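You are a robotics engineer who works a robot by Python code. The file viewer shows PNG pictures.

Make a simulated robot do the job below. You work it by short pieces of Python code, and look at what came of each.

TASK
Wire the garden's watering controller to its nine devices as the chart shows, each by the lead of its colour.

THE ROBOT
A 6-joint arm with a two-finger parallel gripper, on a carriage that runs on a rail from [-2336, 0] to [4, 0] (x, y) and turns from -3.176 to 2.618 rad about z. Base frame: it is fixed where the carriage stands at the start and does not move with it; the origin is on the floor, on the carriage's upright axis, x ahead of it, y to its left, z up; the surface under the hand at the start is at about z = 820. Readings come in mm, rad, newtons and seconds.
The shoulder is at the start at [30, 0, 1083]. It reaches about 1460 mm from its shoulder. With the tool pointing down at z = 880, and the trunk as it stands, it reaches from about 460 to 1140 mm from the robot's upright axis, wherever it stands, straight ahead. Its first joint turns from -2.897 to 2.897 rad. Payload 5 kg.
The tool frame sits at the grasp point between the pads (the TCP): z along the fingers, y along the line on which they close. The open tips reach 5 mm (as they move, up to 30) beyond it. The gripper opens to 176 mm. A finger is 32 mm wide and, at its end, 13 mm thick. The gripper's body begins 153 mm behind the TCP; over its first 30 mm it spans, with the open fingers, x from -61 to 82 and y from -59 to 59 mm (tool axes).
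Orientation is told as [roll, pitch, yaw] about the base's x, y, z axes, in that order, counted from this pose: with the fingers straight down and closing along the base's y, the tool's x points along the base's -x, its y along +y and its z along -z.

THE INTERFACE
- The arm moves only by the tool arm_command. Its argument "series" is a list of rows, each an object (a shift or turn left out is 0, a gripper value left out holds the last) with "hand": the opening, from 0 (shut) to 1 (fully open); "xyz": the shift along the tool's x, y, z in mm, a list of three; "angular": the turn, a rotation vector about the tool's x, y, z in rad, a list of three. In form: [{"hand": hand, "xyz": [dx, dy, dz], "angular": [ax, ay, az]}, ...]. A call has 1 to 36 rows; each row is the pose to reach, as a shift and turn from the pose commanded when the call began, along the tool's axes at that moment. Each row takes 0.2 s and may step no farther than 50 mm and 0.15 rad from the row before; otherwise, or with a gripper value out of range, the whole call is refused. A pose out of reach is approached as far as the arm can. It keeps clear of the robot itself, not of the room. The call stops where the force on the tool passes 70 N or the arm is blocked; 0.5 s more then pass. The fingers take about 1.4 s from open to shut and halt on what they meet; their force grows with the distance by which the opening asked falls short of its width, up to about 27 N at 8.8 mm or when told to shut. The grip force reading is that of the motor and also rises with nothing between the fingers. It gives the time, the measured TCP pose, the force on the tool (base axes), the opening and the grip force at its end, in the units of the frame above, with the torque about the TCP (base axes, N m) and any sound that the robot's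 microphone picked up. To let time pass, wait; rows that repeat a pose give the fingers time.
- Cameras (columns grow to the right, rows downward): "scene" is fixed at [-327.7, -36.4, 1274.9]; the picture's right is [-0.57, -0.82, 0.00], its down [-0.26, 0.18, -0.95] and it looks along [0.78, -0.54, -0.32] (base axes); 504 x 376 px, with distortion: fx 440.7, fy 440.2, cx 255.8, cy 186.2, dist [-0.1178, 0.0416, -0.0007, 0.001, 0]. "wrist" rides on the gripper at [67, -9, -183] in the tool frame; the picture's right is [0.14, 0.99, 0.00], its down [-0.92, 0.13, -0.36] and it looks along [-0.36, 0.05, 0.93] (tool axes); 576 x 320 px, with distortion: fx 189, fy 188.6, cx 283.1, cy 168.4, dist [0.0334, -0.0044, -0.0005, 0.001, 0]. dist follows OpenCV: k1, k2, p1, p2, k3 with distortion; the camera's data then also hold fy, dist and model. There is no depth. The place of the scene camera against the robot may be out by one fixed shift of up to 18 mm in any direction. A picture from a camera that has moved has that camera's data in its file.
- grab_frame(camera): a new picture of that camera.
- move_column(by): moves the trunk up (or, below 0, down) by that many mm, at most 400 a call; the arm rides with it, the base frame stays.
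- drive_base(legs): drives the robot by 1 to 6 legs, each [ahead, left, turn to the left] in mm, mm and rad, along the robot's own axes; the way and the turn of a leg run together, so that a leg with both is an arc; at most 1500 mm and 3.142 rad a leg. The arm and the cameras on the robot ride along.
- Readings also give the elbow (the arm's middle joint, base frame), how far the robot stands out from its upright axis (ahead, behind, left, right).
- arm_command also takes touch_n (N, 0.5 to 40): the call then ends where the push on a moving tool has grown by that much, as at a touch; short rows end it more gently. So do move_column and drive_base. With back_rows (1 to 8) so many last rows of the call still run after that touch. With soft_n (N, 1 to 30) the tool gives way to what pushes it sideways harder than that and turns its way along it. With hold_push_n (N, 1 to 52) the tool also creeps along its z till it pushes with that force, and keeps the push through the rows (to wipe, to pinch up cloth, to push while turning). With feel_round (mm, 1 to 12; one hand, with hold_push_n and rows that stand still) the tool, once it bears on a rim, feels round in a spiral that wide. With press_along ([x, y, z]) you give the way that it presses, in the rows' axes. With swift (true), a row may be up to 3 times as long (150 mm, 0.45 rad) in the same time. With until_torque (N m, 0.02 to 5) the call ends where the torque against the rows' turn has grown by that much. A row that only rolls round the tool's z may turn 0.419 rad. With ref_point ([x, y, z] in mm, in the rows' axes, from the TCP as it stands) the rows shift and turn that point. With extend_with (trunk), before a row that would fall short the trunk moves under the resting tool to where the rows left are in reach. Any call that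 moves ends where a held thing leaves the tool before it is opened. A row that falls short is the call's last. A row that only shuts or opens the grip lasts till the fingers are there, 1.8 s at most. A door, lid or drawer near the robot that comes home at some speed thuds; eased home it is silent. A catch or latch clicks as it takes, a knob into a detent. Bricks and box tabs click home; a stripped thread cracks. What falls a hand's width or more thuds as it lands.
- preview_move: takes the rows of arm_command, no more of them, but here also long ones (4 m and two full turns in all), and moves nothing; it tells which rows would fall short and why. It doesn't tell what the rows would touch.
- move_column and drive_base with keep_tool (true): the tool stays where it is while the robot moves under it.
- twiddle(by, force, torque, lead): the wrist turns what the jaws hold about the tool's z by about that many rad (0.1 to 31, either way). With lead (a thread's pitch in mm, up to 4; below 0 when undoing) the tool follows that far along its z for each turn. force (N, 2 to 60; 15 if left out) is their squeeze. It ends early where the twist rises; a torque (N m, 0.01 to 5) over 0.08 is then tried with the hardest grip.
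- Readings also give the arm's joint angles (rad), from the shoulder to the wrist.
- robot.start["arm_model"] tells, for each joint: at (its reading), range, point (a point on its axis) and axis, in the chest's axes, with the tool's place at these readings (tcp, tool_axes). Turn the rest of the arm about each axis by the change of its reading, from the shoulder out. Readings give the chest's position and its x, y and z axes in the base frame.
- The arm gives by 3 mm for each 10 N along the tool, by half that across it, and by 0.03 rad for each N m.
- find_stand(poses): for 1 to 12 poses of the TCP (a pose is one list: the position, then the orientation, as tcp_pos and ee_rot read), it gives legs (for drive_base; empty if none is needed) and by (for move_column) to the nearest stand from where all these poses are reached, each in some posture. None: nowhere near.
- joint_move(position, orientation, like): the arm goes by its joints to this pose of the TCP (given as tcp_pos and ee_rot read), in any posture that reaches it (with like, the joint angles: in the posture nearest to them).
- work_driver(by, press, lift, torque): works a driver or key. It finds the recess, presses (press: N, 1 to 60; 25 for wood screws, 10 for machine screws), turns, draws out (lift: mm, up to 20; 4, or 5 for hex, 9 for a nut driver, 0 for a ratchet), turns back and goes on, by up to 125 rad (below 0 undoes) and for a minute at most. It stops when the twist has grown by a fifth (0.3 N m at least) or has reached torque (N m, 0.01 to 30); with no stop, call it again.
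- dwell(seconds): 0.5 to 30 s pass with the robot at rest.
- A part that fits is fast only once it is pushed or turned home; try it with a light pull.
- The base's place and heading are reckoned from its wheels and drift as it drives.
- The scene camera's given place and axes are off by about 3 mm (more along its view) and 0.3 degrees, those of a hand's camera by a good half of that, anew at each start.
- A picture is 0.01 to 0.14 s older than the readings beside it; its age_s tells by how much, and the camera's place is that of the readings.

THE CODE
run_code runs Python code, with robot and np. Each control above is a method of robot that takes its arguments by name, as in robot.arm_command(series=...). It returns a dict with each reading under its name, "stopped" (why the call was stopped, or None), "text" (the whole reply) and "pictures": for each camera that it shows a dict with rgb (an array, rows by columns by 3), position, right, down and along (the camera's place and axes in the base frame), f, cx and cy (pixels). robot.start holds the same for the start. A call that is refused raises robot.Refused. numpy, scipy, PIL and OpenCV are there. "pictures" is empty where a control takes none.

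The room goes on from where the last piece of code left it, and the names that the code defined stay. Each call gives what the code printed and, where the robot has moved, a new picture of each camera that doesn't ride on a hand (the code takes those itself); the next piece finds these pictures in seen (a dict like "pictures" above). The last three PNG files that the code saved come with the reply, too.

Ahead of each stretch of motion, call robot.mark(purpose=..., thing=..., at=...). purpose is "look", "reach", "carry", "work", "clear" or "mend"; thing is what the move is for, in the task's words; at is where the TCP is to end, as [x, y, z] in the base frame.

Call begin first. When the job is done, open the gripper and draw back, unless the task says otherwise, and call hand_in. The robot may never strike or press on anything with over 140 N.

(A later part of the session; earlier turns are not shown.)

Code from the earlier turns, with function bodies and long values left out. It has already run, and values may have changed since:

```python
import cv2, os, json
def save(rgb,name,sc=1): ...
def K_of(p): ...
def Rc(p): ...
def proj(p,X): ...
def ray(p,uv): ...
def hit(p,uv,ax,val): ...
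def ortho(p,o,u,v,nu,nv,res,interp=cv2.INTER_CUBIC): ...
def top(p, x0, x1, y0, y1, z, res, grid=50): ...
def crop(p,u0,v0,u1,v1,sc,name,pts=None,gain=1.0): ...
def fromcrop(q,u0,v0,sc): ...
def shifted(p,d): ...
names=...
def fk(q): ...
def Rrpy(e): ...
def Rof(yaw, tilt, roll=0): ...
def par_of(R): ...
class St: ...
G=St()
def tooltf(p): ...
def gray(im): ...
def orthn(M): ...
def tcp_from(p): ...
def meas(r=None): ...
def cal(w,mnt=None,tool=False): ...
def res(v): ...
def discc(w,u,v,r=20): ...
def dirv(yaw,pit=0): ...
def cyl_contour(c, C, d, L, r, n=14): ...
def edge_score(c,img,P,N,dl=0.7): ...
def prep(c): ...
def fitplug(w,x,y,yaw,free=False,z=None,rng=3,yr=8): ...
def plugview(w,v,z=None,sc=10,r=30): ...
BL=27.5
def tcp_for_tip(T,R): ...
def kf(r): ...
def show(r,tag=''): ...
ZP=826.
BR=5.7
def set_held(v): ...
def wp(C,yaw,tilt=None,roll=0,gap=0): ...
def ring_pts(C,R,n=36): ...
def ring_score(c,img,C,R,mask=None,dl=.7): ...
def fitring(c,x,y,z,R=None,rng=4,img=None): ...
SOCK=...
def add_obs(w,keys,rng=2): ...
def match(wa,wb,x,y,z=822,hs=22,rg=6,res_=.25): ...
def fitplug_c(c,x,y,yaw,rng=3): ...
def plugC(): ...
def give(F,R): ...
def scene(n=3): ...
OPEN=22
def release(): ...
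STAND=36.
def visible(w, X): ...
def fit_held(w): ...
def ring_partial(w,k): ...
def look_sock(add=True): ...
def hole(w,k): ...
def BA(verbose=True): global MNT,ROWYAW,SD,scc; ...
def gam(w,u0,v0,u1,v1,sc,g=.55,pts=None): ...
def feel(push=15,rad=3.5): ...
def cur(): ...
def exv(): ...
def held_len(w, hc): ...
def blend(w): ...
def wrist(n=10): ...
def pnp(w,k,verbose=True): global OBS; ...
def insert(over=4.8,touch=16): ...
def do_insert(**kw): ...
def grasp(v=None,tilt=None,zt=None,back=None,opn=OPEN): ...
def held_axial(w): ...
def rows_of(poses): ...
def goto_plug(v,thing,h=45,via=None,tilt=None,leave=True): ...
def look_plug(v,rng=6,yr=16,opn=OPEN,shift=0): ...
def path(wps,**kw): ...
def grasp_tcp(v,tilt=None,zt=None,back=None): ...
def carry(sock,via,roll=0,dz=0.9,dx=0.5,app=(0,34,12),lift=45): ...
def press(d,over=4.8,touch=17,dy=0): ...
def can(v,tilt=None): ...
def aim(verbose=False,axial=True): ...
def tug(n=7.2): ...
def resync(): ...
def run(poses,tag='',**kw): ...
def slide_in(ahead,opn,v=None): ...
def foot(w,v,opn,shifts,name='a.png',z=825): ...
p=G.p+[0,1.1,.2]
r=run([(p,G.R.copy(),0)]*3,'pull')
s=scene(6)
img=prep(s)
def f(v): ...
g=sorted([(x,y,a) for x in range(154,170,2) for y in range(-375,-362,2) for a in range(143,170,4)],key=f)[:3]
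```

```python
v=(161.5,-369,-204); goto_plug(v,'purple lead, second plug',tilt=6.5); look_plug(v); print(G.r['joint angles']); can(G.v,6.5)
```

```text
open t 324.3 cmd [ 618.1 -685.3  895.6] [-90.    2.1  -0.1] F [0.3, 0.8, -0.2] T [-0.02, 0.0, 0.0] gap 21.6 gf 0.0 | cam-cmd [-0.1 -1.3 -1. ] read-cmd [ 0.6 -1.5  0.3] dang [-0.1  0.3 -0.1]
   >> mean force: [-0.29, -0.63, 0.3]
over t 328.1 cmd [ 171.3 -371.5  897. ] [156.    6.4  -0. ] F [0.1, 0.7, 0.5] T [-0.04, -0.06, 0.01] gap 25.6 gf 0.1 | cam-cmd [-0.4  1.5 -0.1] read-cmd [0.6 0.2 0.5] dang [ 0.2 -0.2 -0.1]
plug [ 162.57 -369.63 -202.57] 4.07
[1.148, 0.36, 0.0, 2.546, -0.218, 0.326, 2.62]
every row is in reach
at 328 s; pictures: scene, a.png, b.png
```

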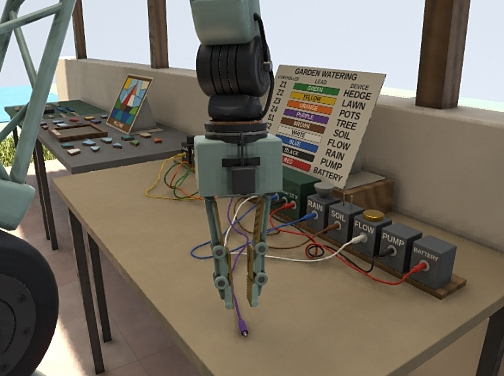

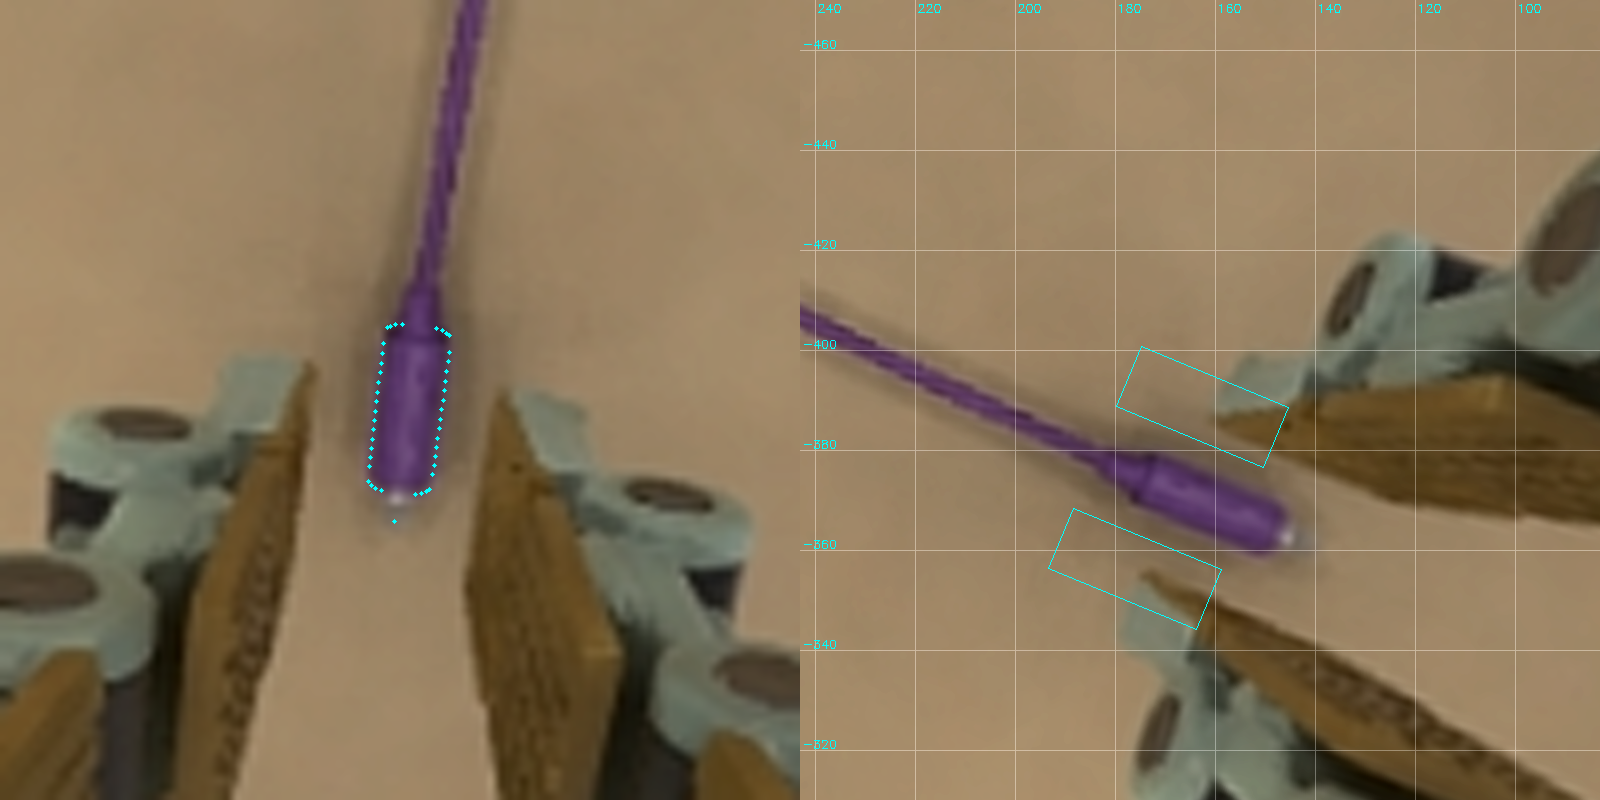

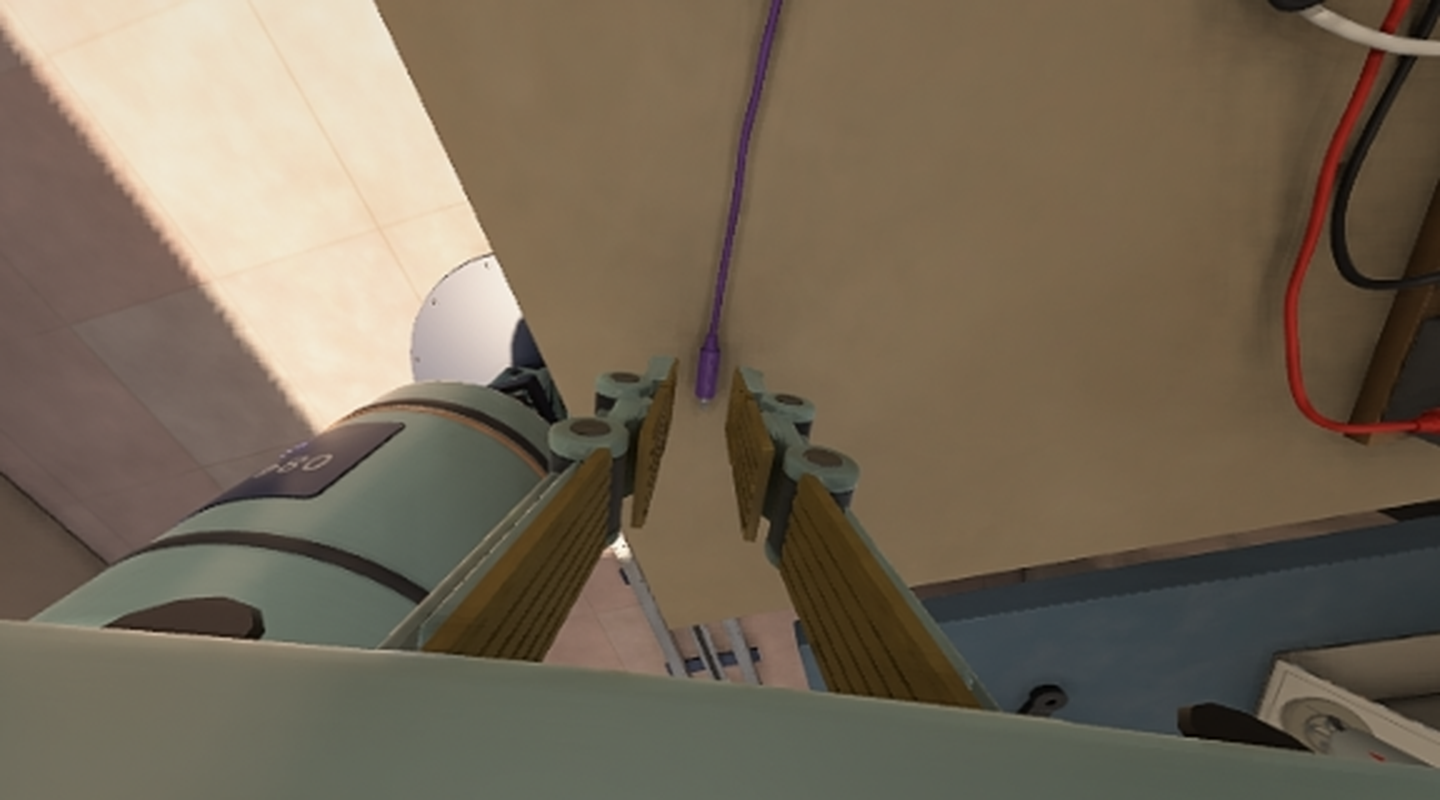

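```python
if grasp(tilt=6.5,zt=822.4):
    C=plugC(); c=cur(); print(c.round(1)); T=G.tilt
    S=SOCK['TREE']; G.sock='TREE'; G.roll=11; end=S+[-0.5,STAND+1,1.1]
    W=[wp(C+[14,-10,42],c[3]+1,T),wp((340,-390,985),-184,T),wp((620,-400,1010),-150,T),wp((880,-450,960),-112,T,5),wp((958,-560,905),-94,T,10),wp(end+[0,34,8],-90,T,11),wp(end,-90,T,11)]
    P=path(W,vmax=46,amax=0.145,ramp=3); pv=robot.preview_move(series=rows_of(P))['text']; print(len(P),pv)
    assert 'every row is in reach' in pv
    robot.mark(purpose='carry',thing='purple lead, second plug to TREE',at=W[-1][:3])
    run(P,'carry'); G.w=wrist(); aim(verbose=True)
    s=scene(); crop(s,80,115,340,280,5,'c.png',gain=1.2)
```

```text
down t 329.6 cmd [ 172.7 -374.9  851.4] [157.4   6.6  -0. ] F [0.5, -0.6, 0.0] T [0.03, 0.01, -0.01] gap 21.9 gf 0.0 | cam-cmd [ 0.3 -0.4  0.1] read-cmd [ 1.2 -1.6  0.7] dang [-0.1  0.2 -0. ]
shut t 330.6 cmd [ 172.9 -375.2  851.5] [157.4   6.6  -0. ] F [0.6, -0.3, -0.2] T [-0.01, 0.04, 0.01] gap 12.3 gf 26.9 | cam-cmd [ 0.1 -0.1 -0. ] read-cmd [ 1.  -1.2  0.6] dang [-0.1  0.2 -0. ]
   >> mean force: [0.08, -0.05, 0.04]
held [-7.49  0.   26.26] [1.12 2.42]
[ 172.9 -375.2  851.5 -202.6    6.6   -0.     0. ]
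27 every row is in reach
carry t 336.4 cmd [ 959.9 -662.7  896.3] [-90.    6.5  11. ] F [-0.4, -0.2, 0.0] T [0.0, 0.04, -0.02] gap 12.3 gf 26.9 | cam-cmd [ 0.2  0.3 -0.3] read-cmd [ 0.2 -0.1  0.3] dang [-0.   0.1  0. ]
axial shift 1.4 ends (front,rear) [1.59 1.27]
rings ['TREE'] view shift [-0.0835 -0.7253  0.2869 -0.0008 -0.     -0.0002] rms 0.33
[-0.   0.2 -0.1 -0.7  0.4 -0.4 -0.  -0.1]
hole - pin (ray) [ -0.07 -11.98  -2.84] (rings) [ -0.38 -11.1   -1.46] (commanded) [ -0.41 -11.93  -1.04]
shift [-0.33  0.   -0.46] dy -0.83
at 336 s; pictures: scene, a.png, b.png, c.png
```

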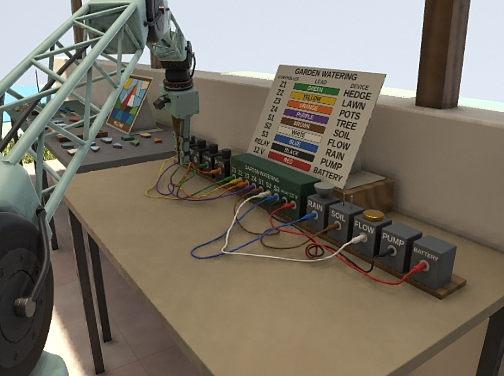

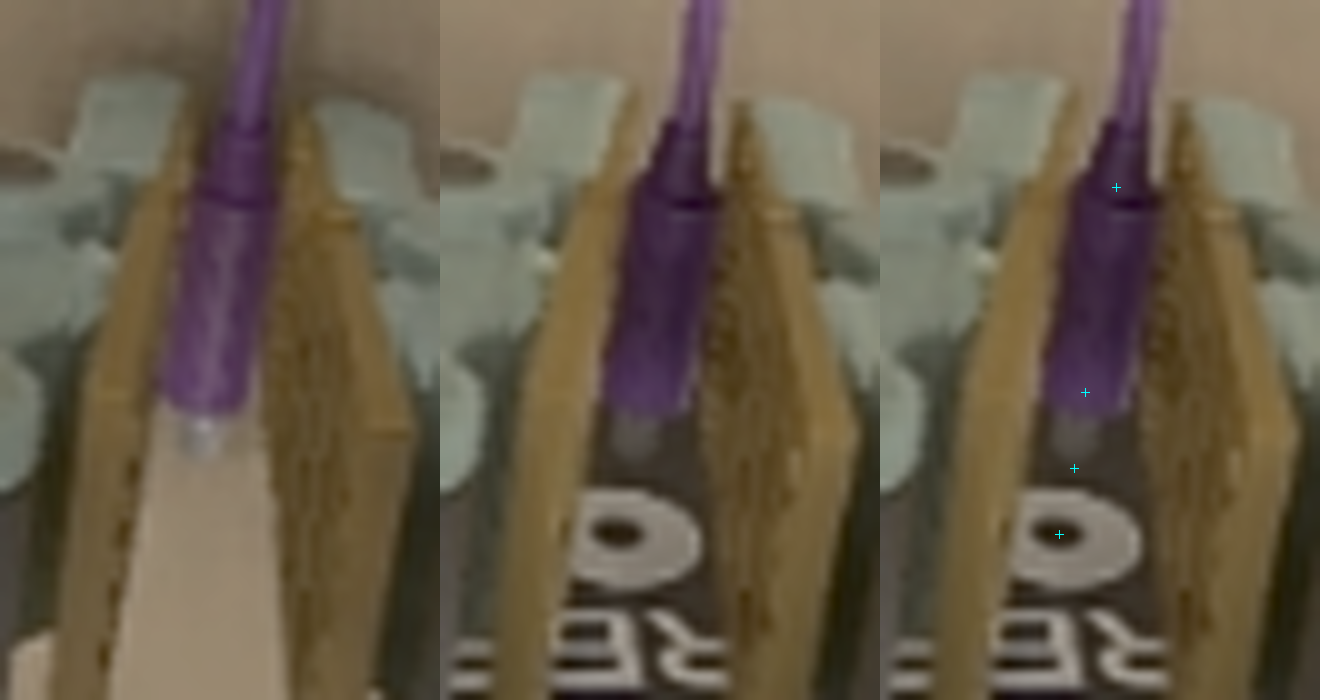

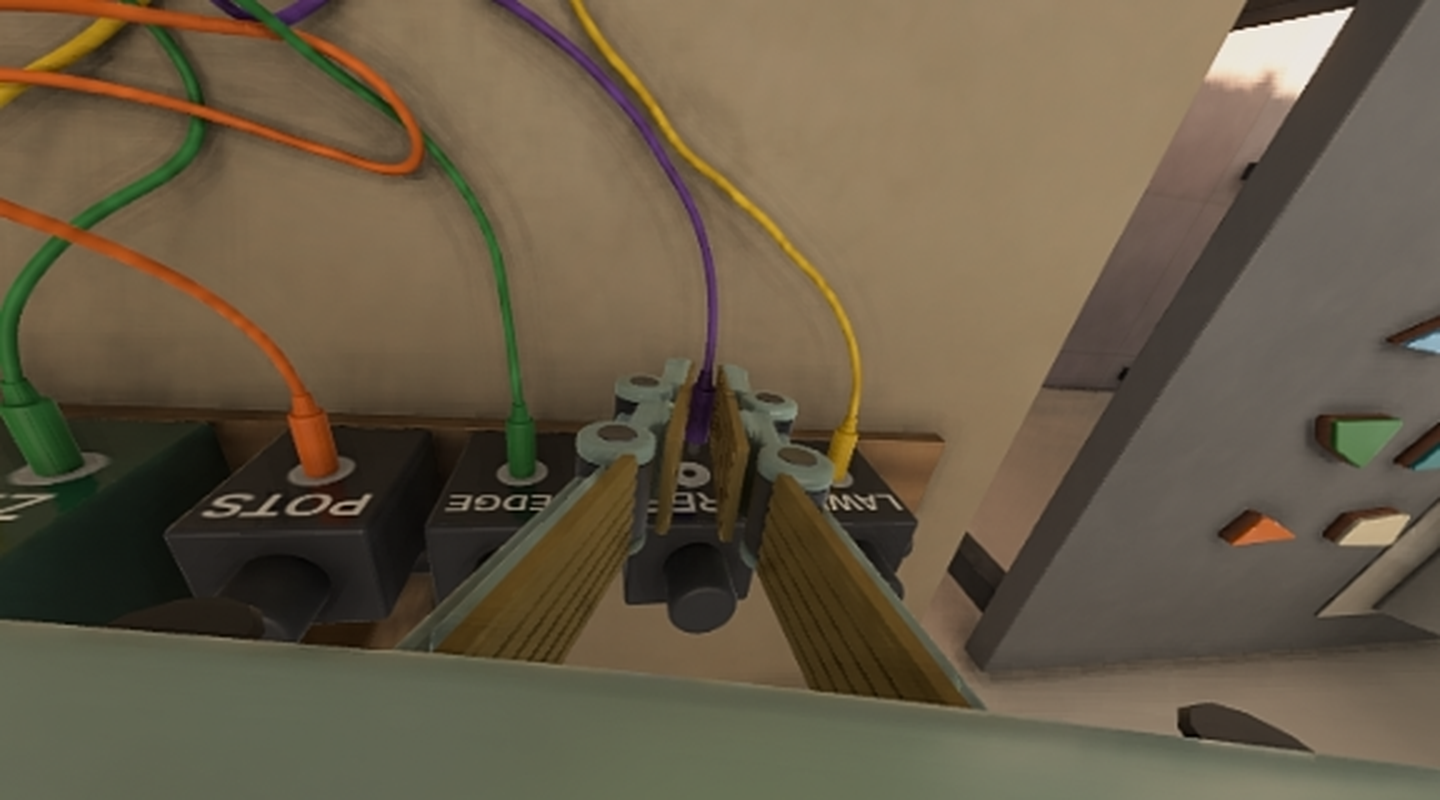

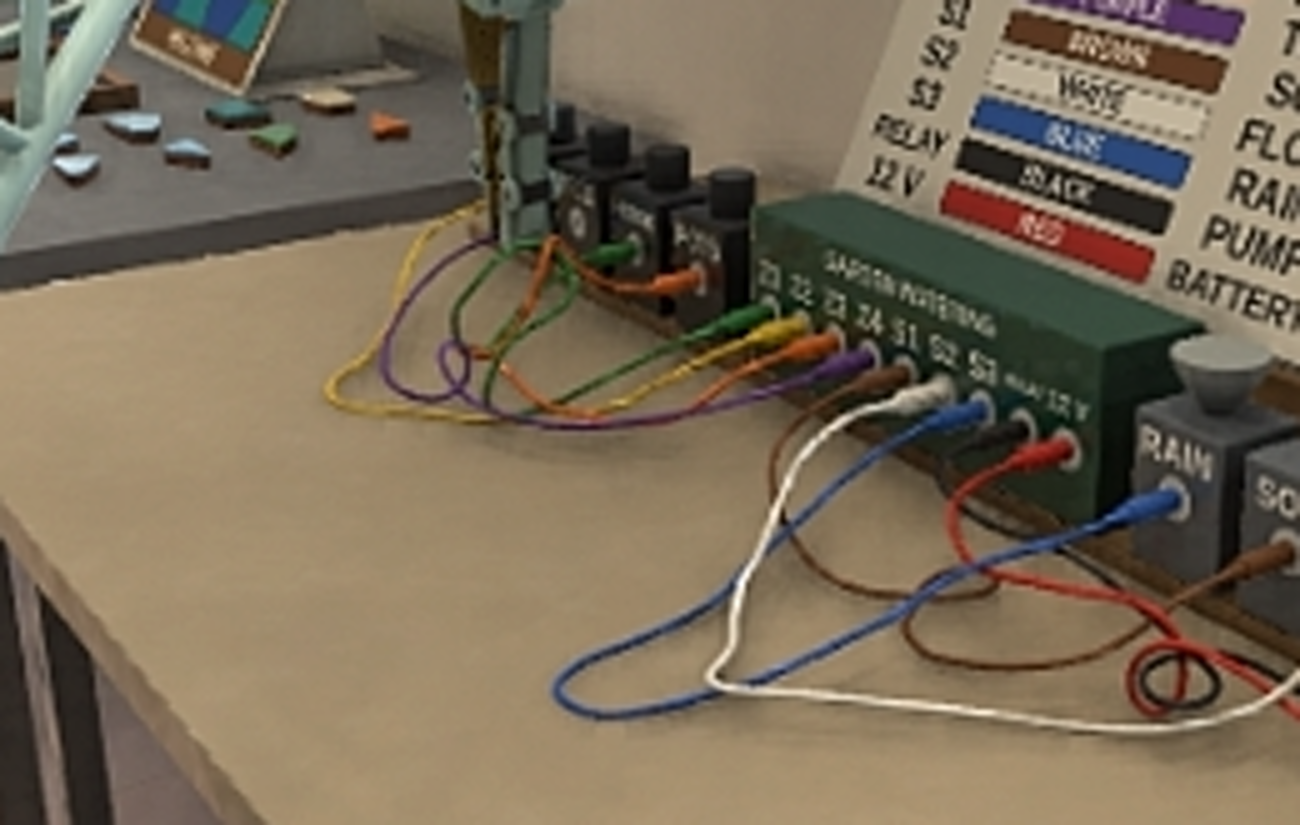

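```python
G.d=np.array([-0.55,0,-0.1])
if insert(): tug(n=10)
else: w=wrist(); save(gam(w,250,138,305,208,12,.7),'a.png')
w=wrist(); save(w['rgb'],'b.png',2.5); s=scene(); crop(s,80,115,340,280,5,'c.png',gain=1.2)
```

```text
push t 338.8 cmd [ 959.2 -688.7  896.2] [-90.    6.5  11. ] F [0.9, 11.3, 0.9] T [0.29, -0.01, 0.09] gap 12.3 gf 26.7 | cam-cmd [-0.2  3.8  0.5] read-cmd [ 0.   4.4 -0.1] dang [ 0.  -0.5 -0.1]
   >> heard: snap
plug - socket [-0.1 14.6  1.2]
pull t 339.7 cmd [ 958.8 -682.   896.1] [-90.    6.5  11. ] F [6.0, -4.9, 0.0] T [-0.12, -0.16, 0.11] gap 11.5 gf 26.3 | cam-cmd [ 0.4 -1.  -0.6] read-cmd [ 0.1 -1.9 -0.4] dang [0.2 0.3 0.3]
   >> mean force: [5.16, -3.18, 0.07]
plug - socket [ 0.8 15.9  0.8]
HOLDS
at 340 s; pictures: scene, a.png, b.png, c.png
```

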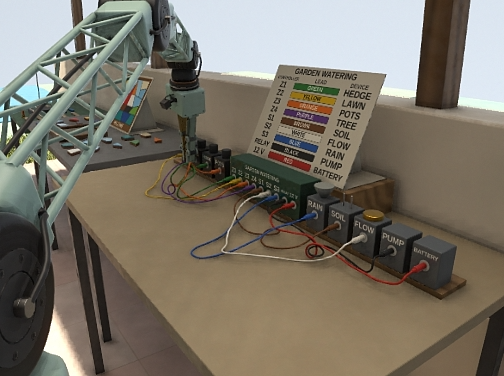

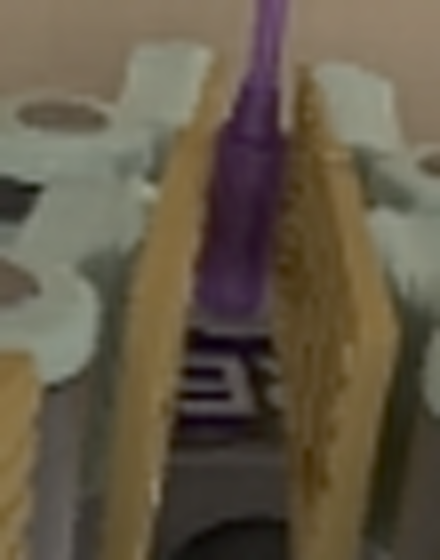

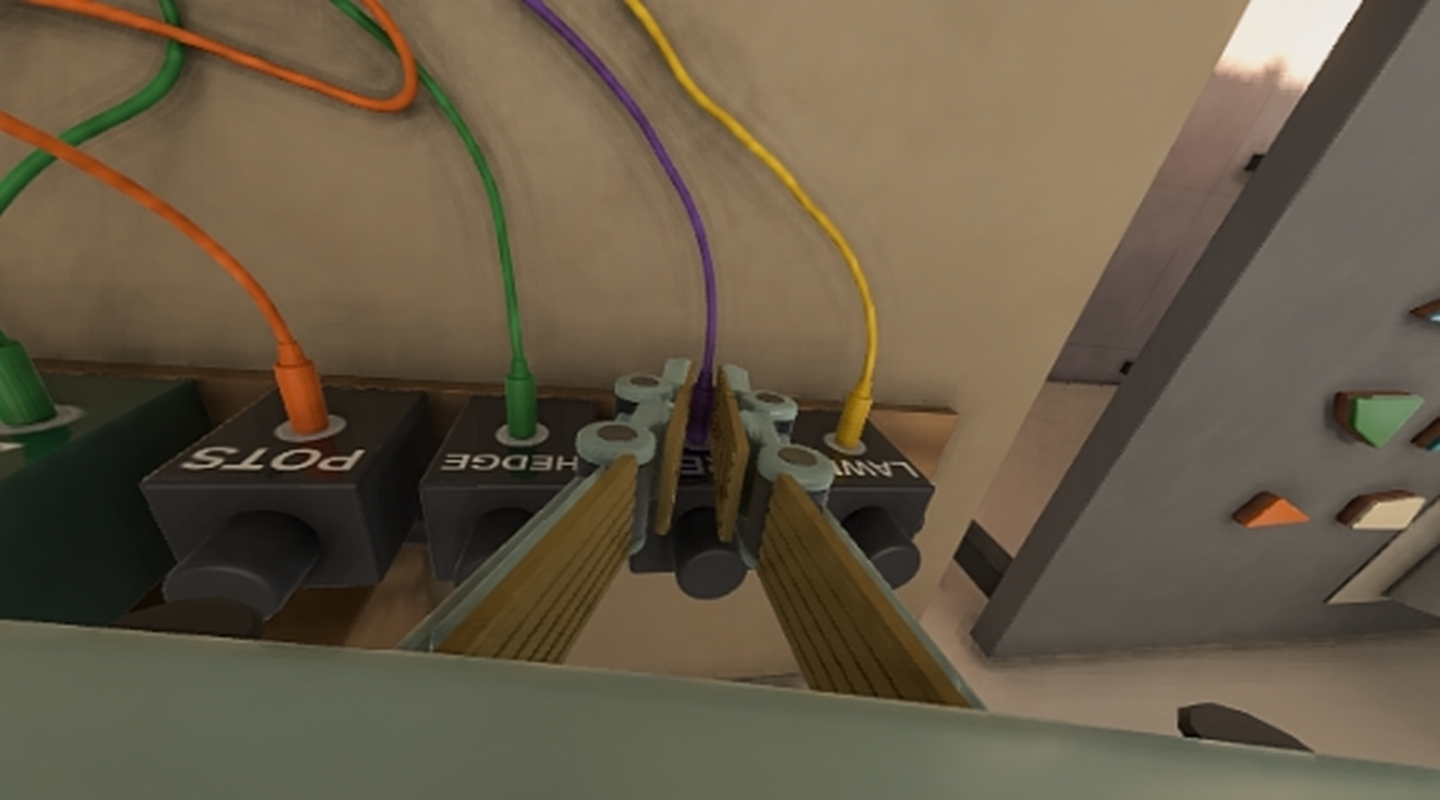

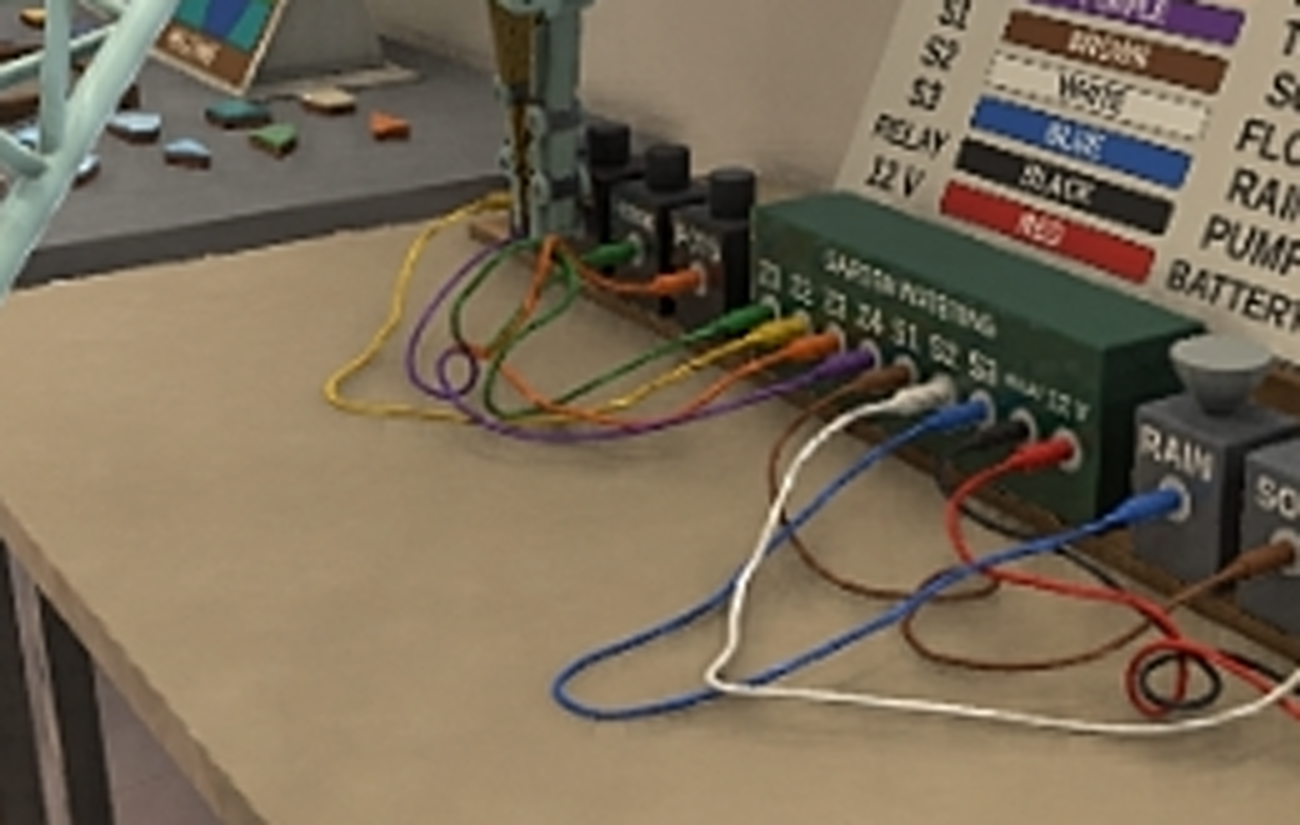

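```python
robot.mark(purpose='clear',thing='purple lead, second plug',at=[820,-555,1030])
run([(G.p.copy(),G.R.copy(),OPEN)],'open')
c=cur(); a=np.r_[c[:3]+[0,14,0]+36*(-G.R[:,2]),c[3],c[4]+1,c[5]*.9,OPEN]
P=path([a,[900,-615,1000,-90,15,5,40],[820,-555,1030,-90,24,0,60]],vmax=42,amax=0.12)
pv=robot.preview_move(series=rows_of(P))['text']; assert 'every row is in reach' in pv,pv
run(P,'back')
w=wrist(16); s=scene(12); wF,sF=w,s
save(w['rgb'],'a.png',3); crop(s,165,140,325,230,10,'b.png',gain=1.3); crop(s,295,190,455,300,10,'c.png',gain=1.3)
```

```text
open t 341.1 cmd [ 958.7 -682.4  896. ] [-90.    6.6  11. ] F [0.0, 0.1, -0.2] T [0.0, -0.02, -0.01] gap 21.6 gf 0.0 | cam-cmd [ 0.6 -0.4 -0.6] read-cmd [-1.  -1.7  0.1] dang [0.2 0.3 0.2]
   >> mean force: [-0.08, -0.49, 0.23]
back t 343.3 cmd [ 820.5 -555.7 1030. ] [-90.  24.   0.] F [-0.5, -0.6, 0.9] T [0.04, -0.02, 0.05] gap 59.8 gf 0.0 | cam-cmd [ 0.  -0.9  0.1] read-cmd [ 1.4 -1.3 -0. ] dang [-0.1 -0.1  0.1]
at 343 s; pictures: scene, a.png, b.png, c.png
```

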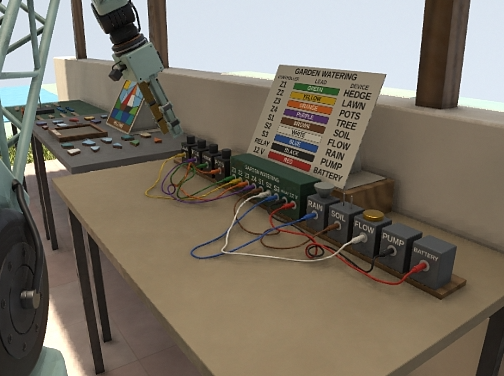

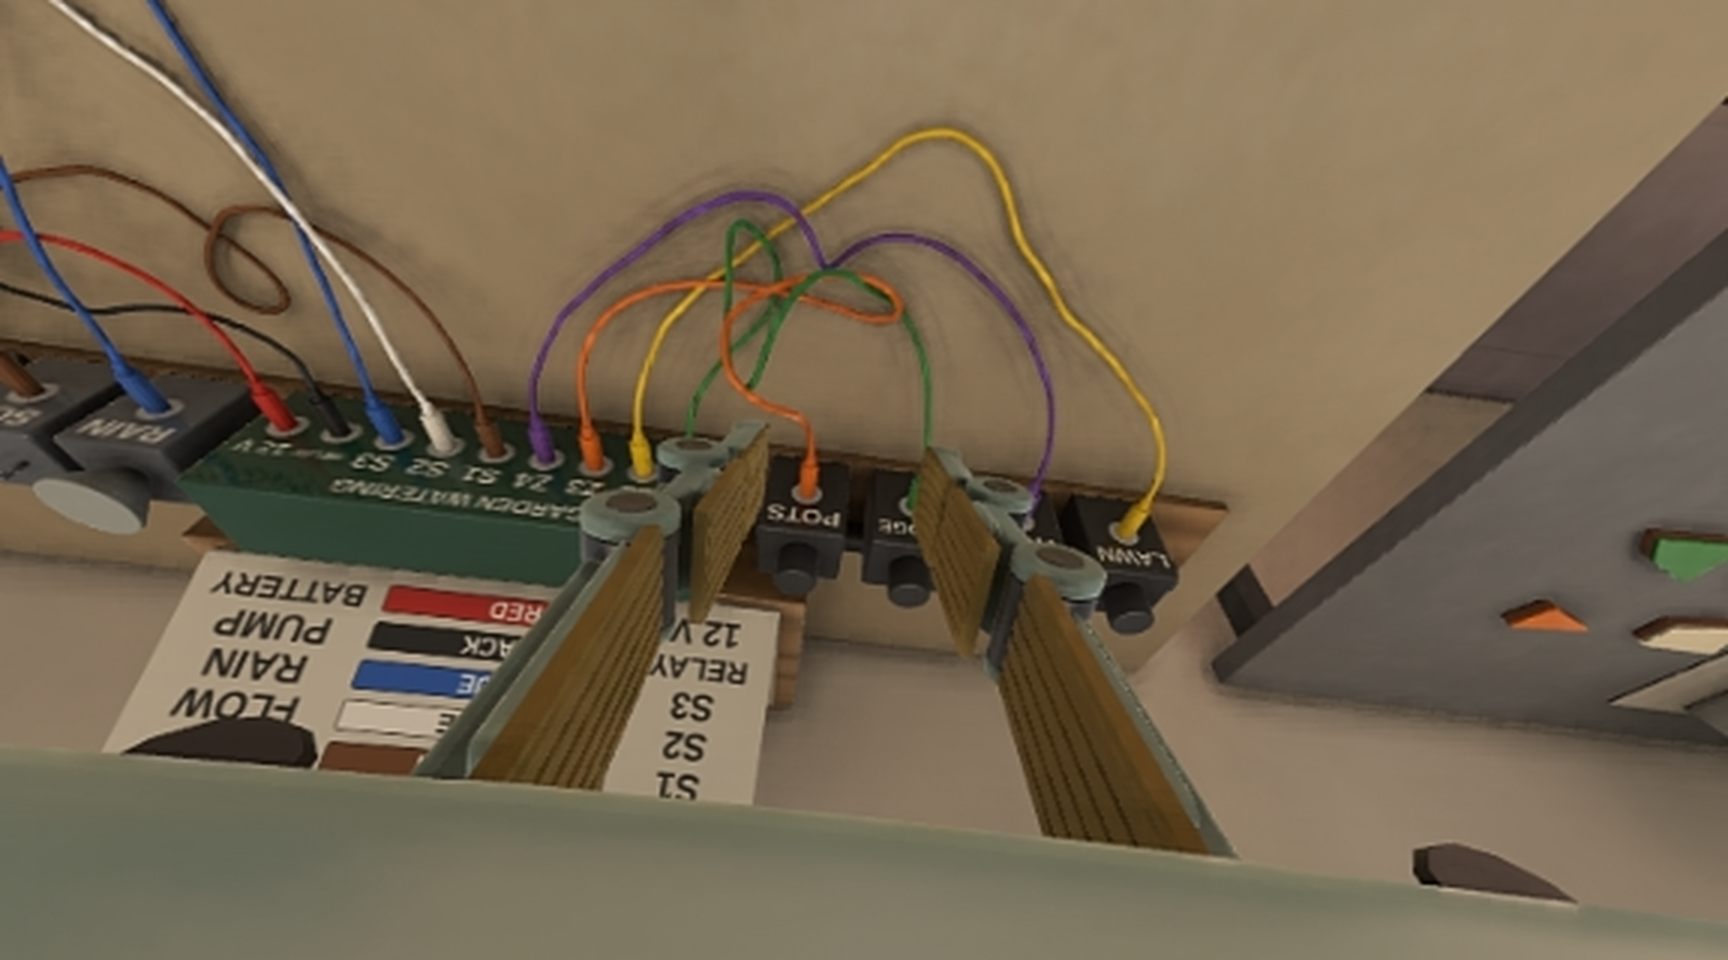

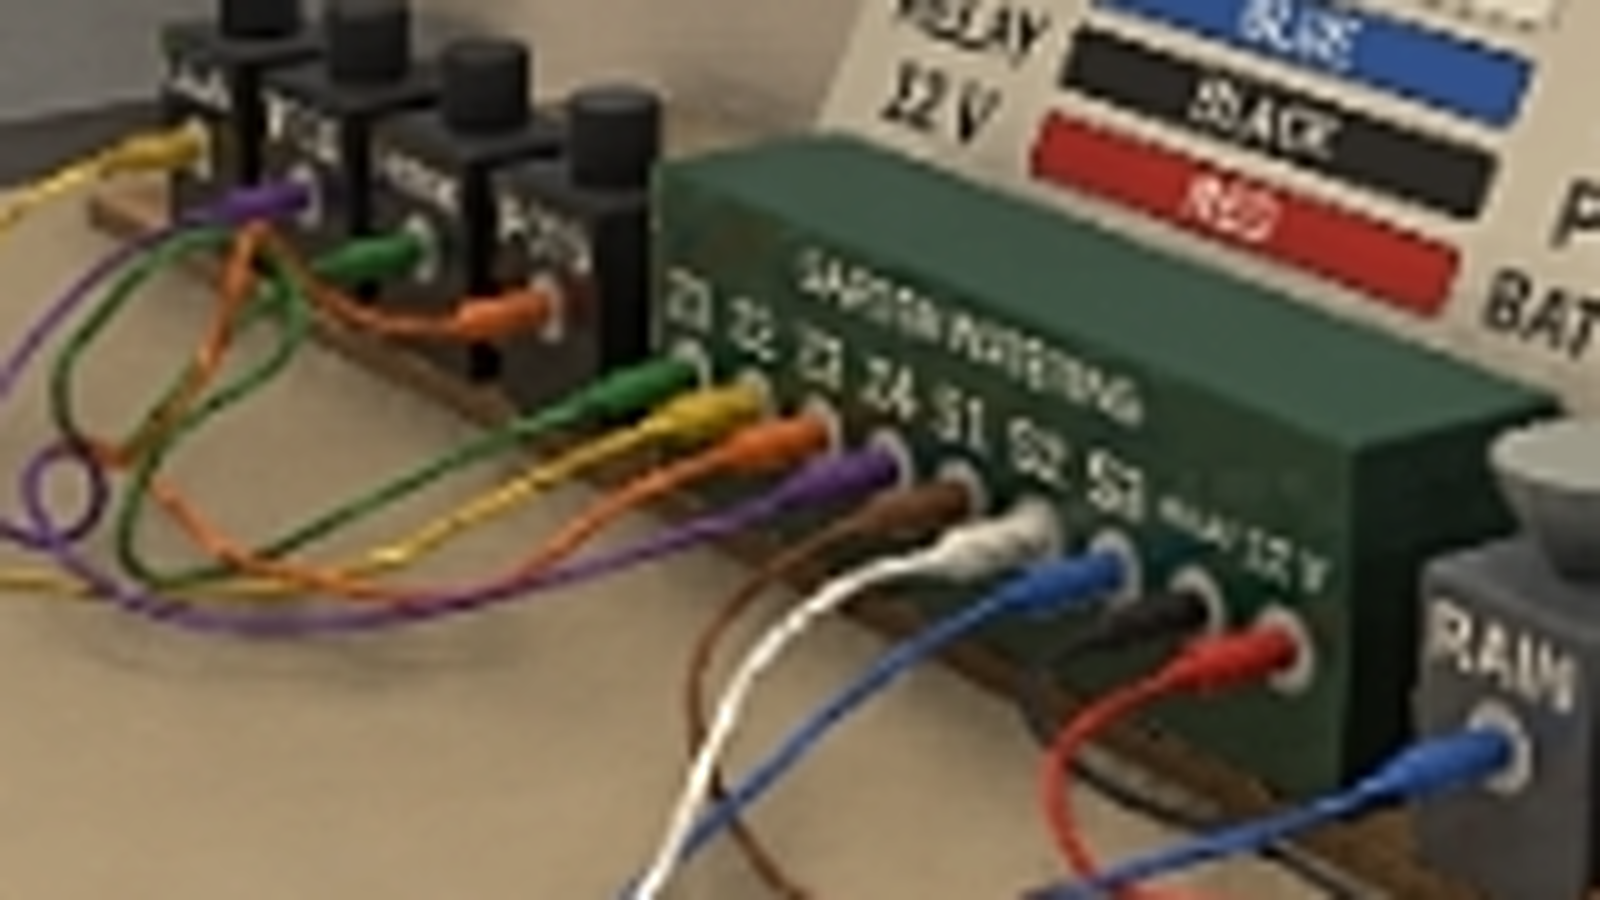

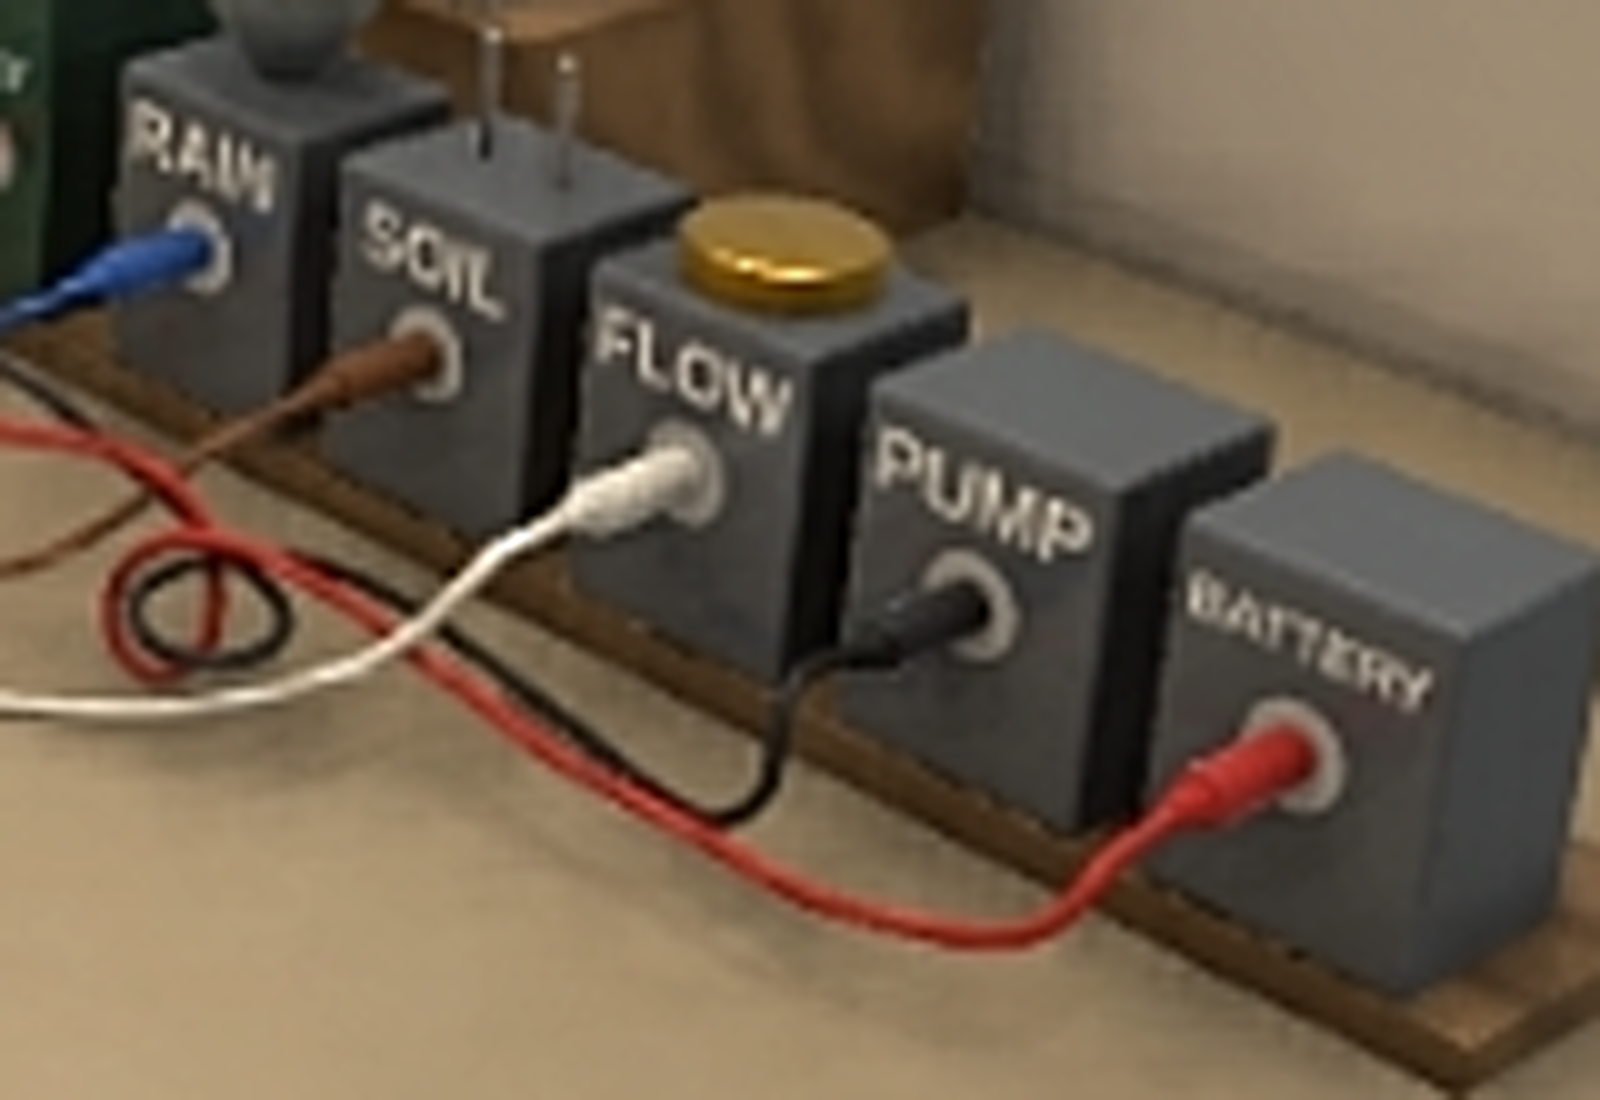

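```python
s=scene(12); img=prep(s); c=cal(wF); imw=prep(c); out={}
for k in names:
    ts=np.arange(-3,8.1,.25); 
    f=lambda cam,im,t:np.sqrt(edge_score(cam,im,*cyl_contour(cam,SOCK[k]+[0,14.5+t,0],np.array([0,-1.,0]),BL,BR))).mean()
    out[k]=float(ts[int(np.argmax([f(s,img,t) for t in ts]))])
print(out)
s0=robot.start['pictures']['scene']['rgb']
save(np.hstack([cv2.resize(s0,None,fx=1.8,fy=1.8),cv2.resize(s['rgb'],None,fx=1.8,fy=1.8)]),'a.png')
d=np.abs(s0.astype(float)-s['rgb'].astype(float)*s0.mean()/s['rgb'].mean()).max(2); save(np.dstack([np.clip(d*4,0,255)]*3).astype(np.uint8),'b.png',2.5)
crop(s,265,55,395,195,7,'c.png',gain=1.15)
```

```text
{'LAWN': -2.75, 'TREE': -3.0, 'HEDGE': -3.0, 'POTS': 1.25, 'Z1': -0.25, 'Z2': -3.0, 'Z3': -0.25, 'Z4': -0.25, 'S1': -0.75, 'S2': 0.0, 'S3': -0.5, 'RELAY': -1.0, '12V': -1.0, 'RAIN': -0.5, 'SOIL': -1.0, 'FLOW': 0.75, 'PUMP': -1.75, 'BATTERY': -1.5}
at 343 s; pictures: a.png, b.png, c.png
```

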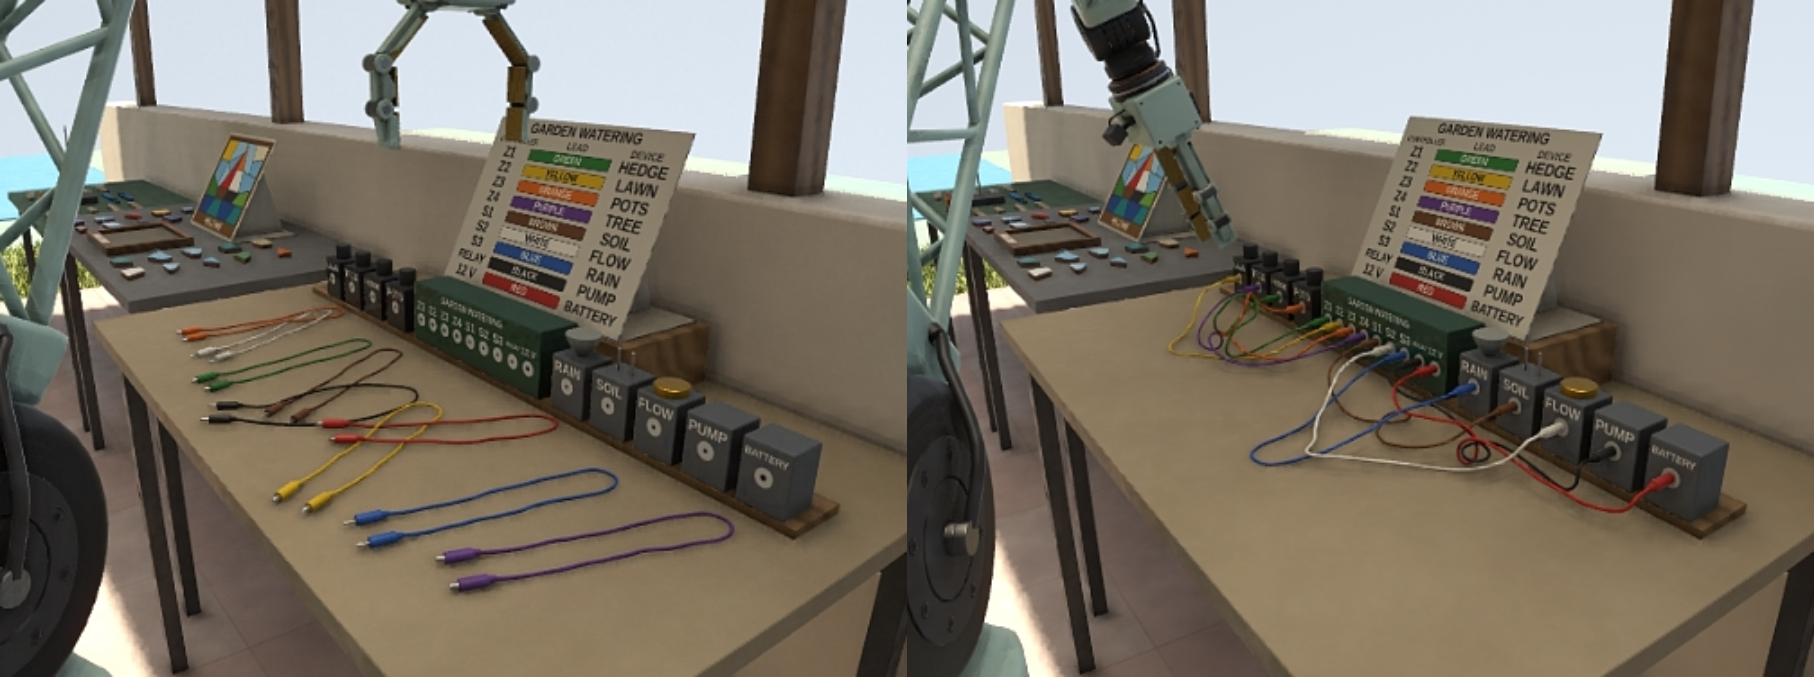

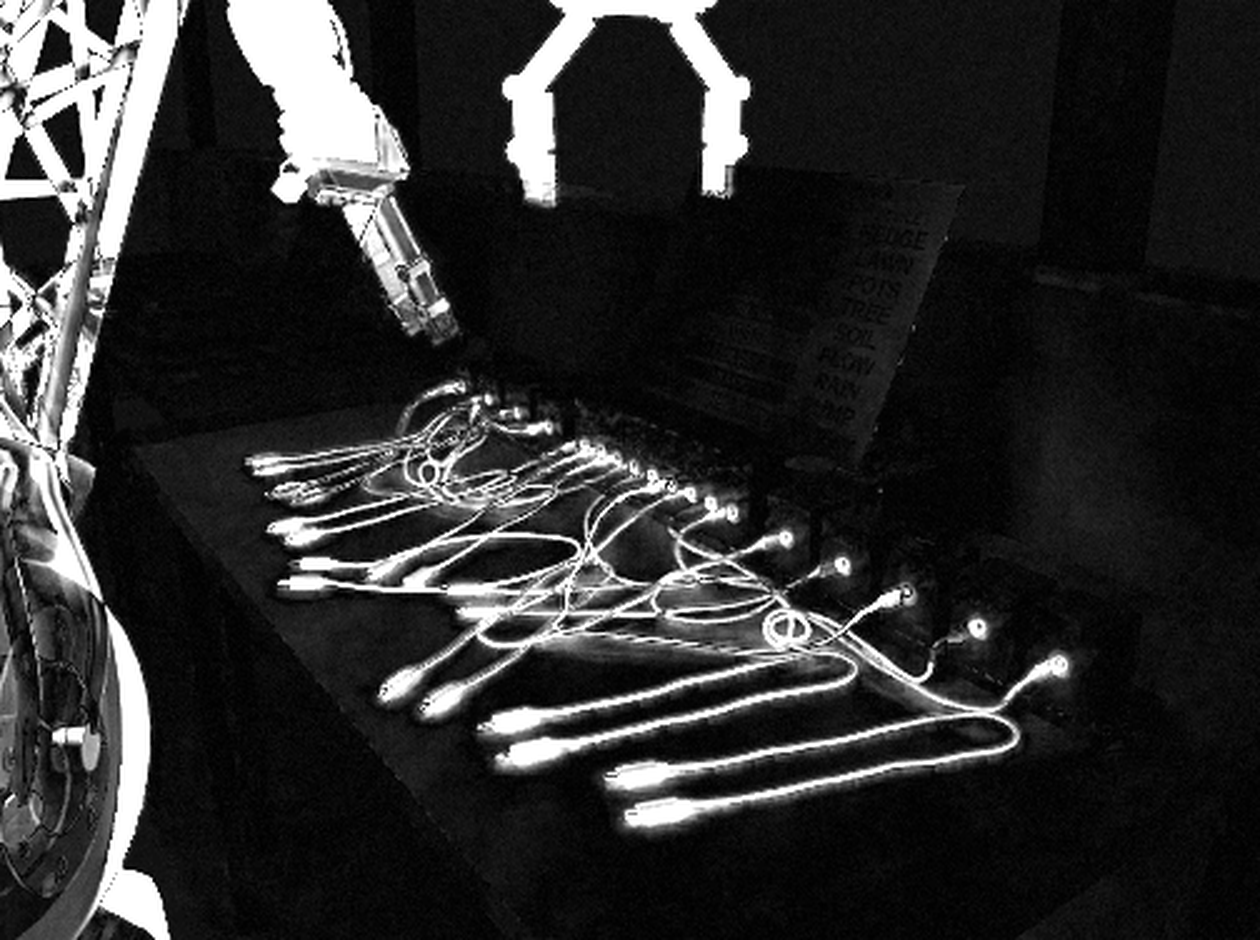

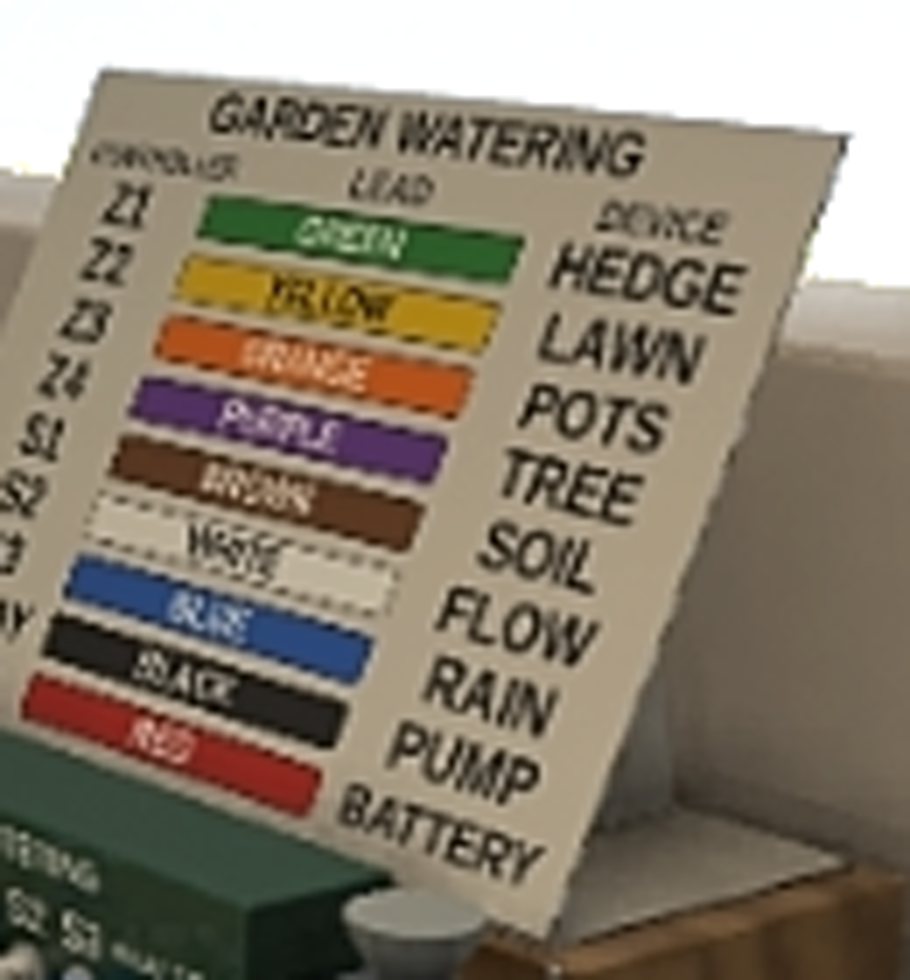

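Request:
hand_in()

```text
Handed in.
```

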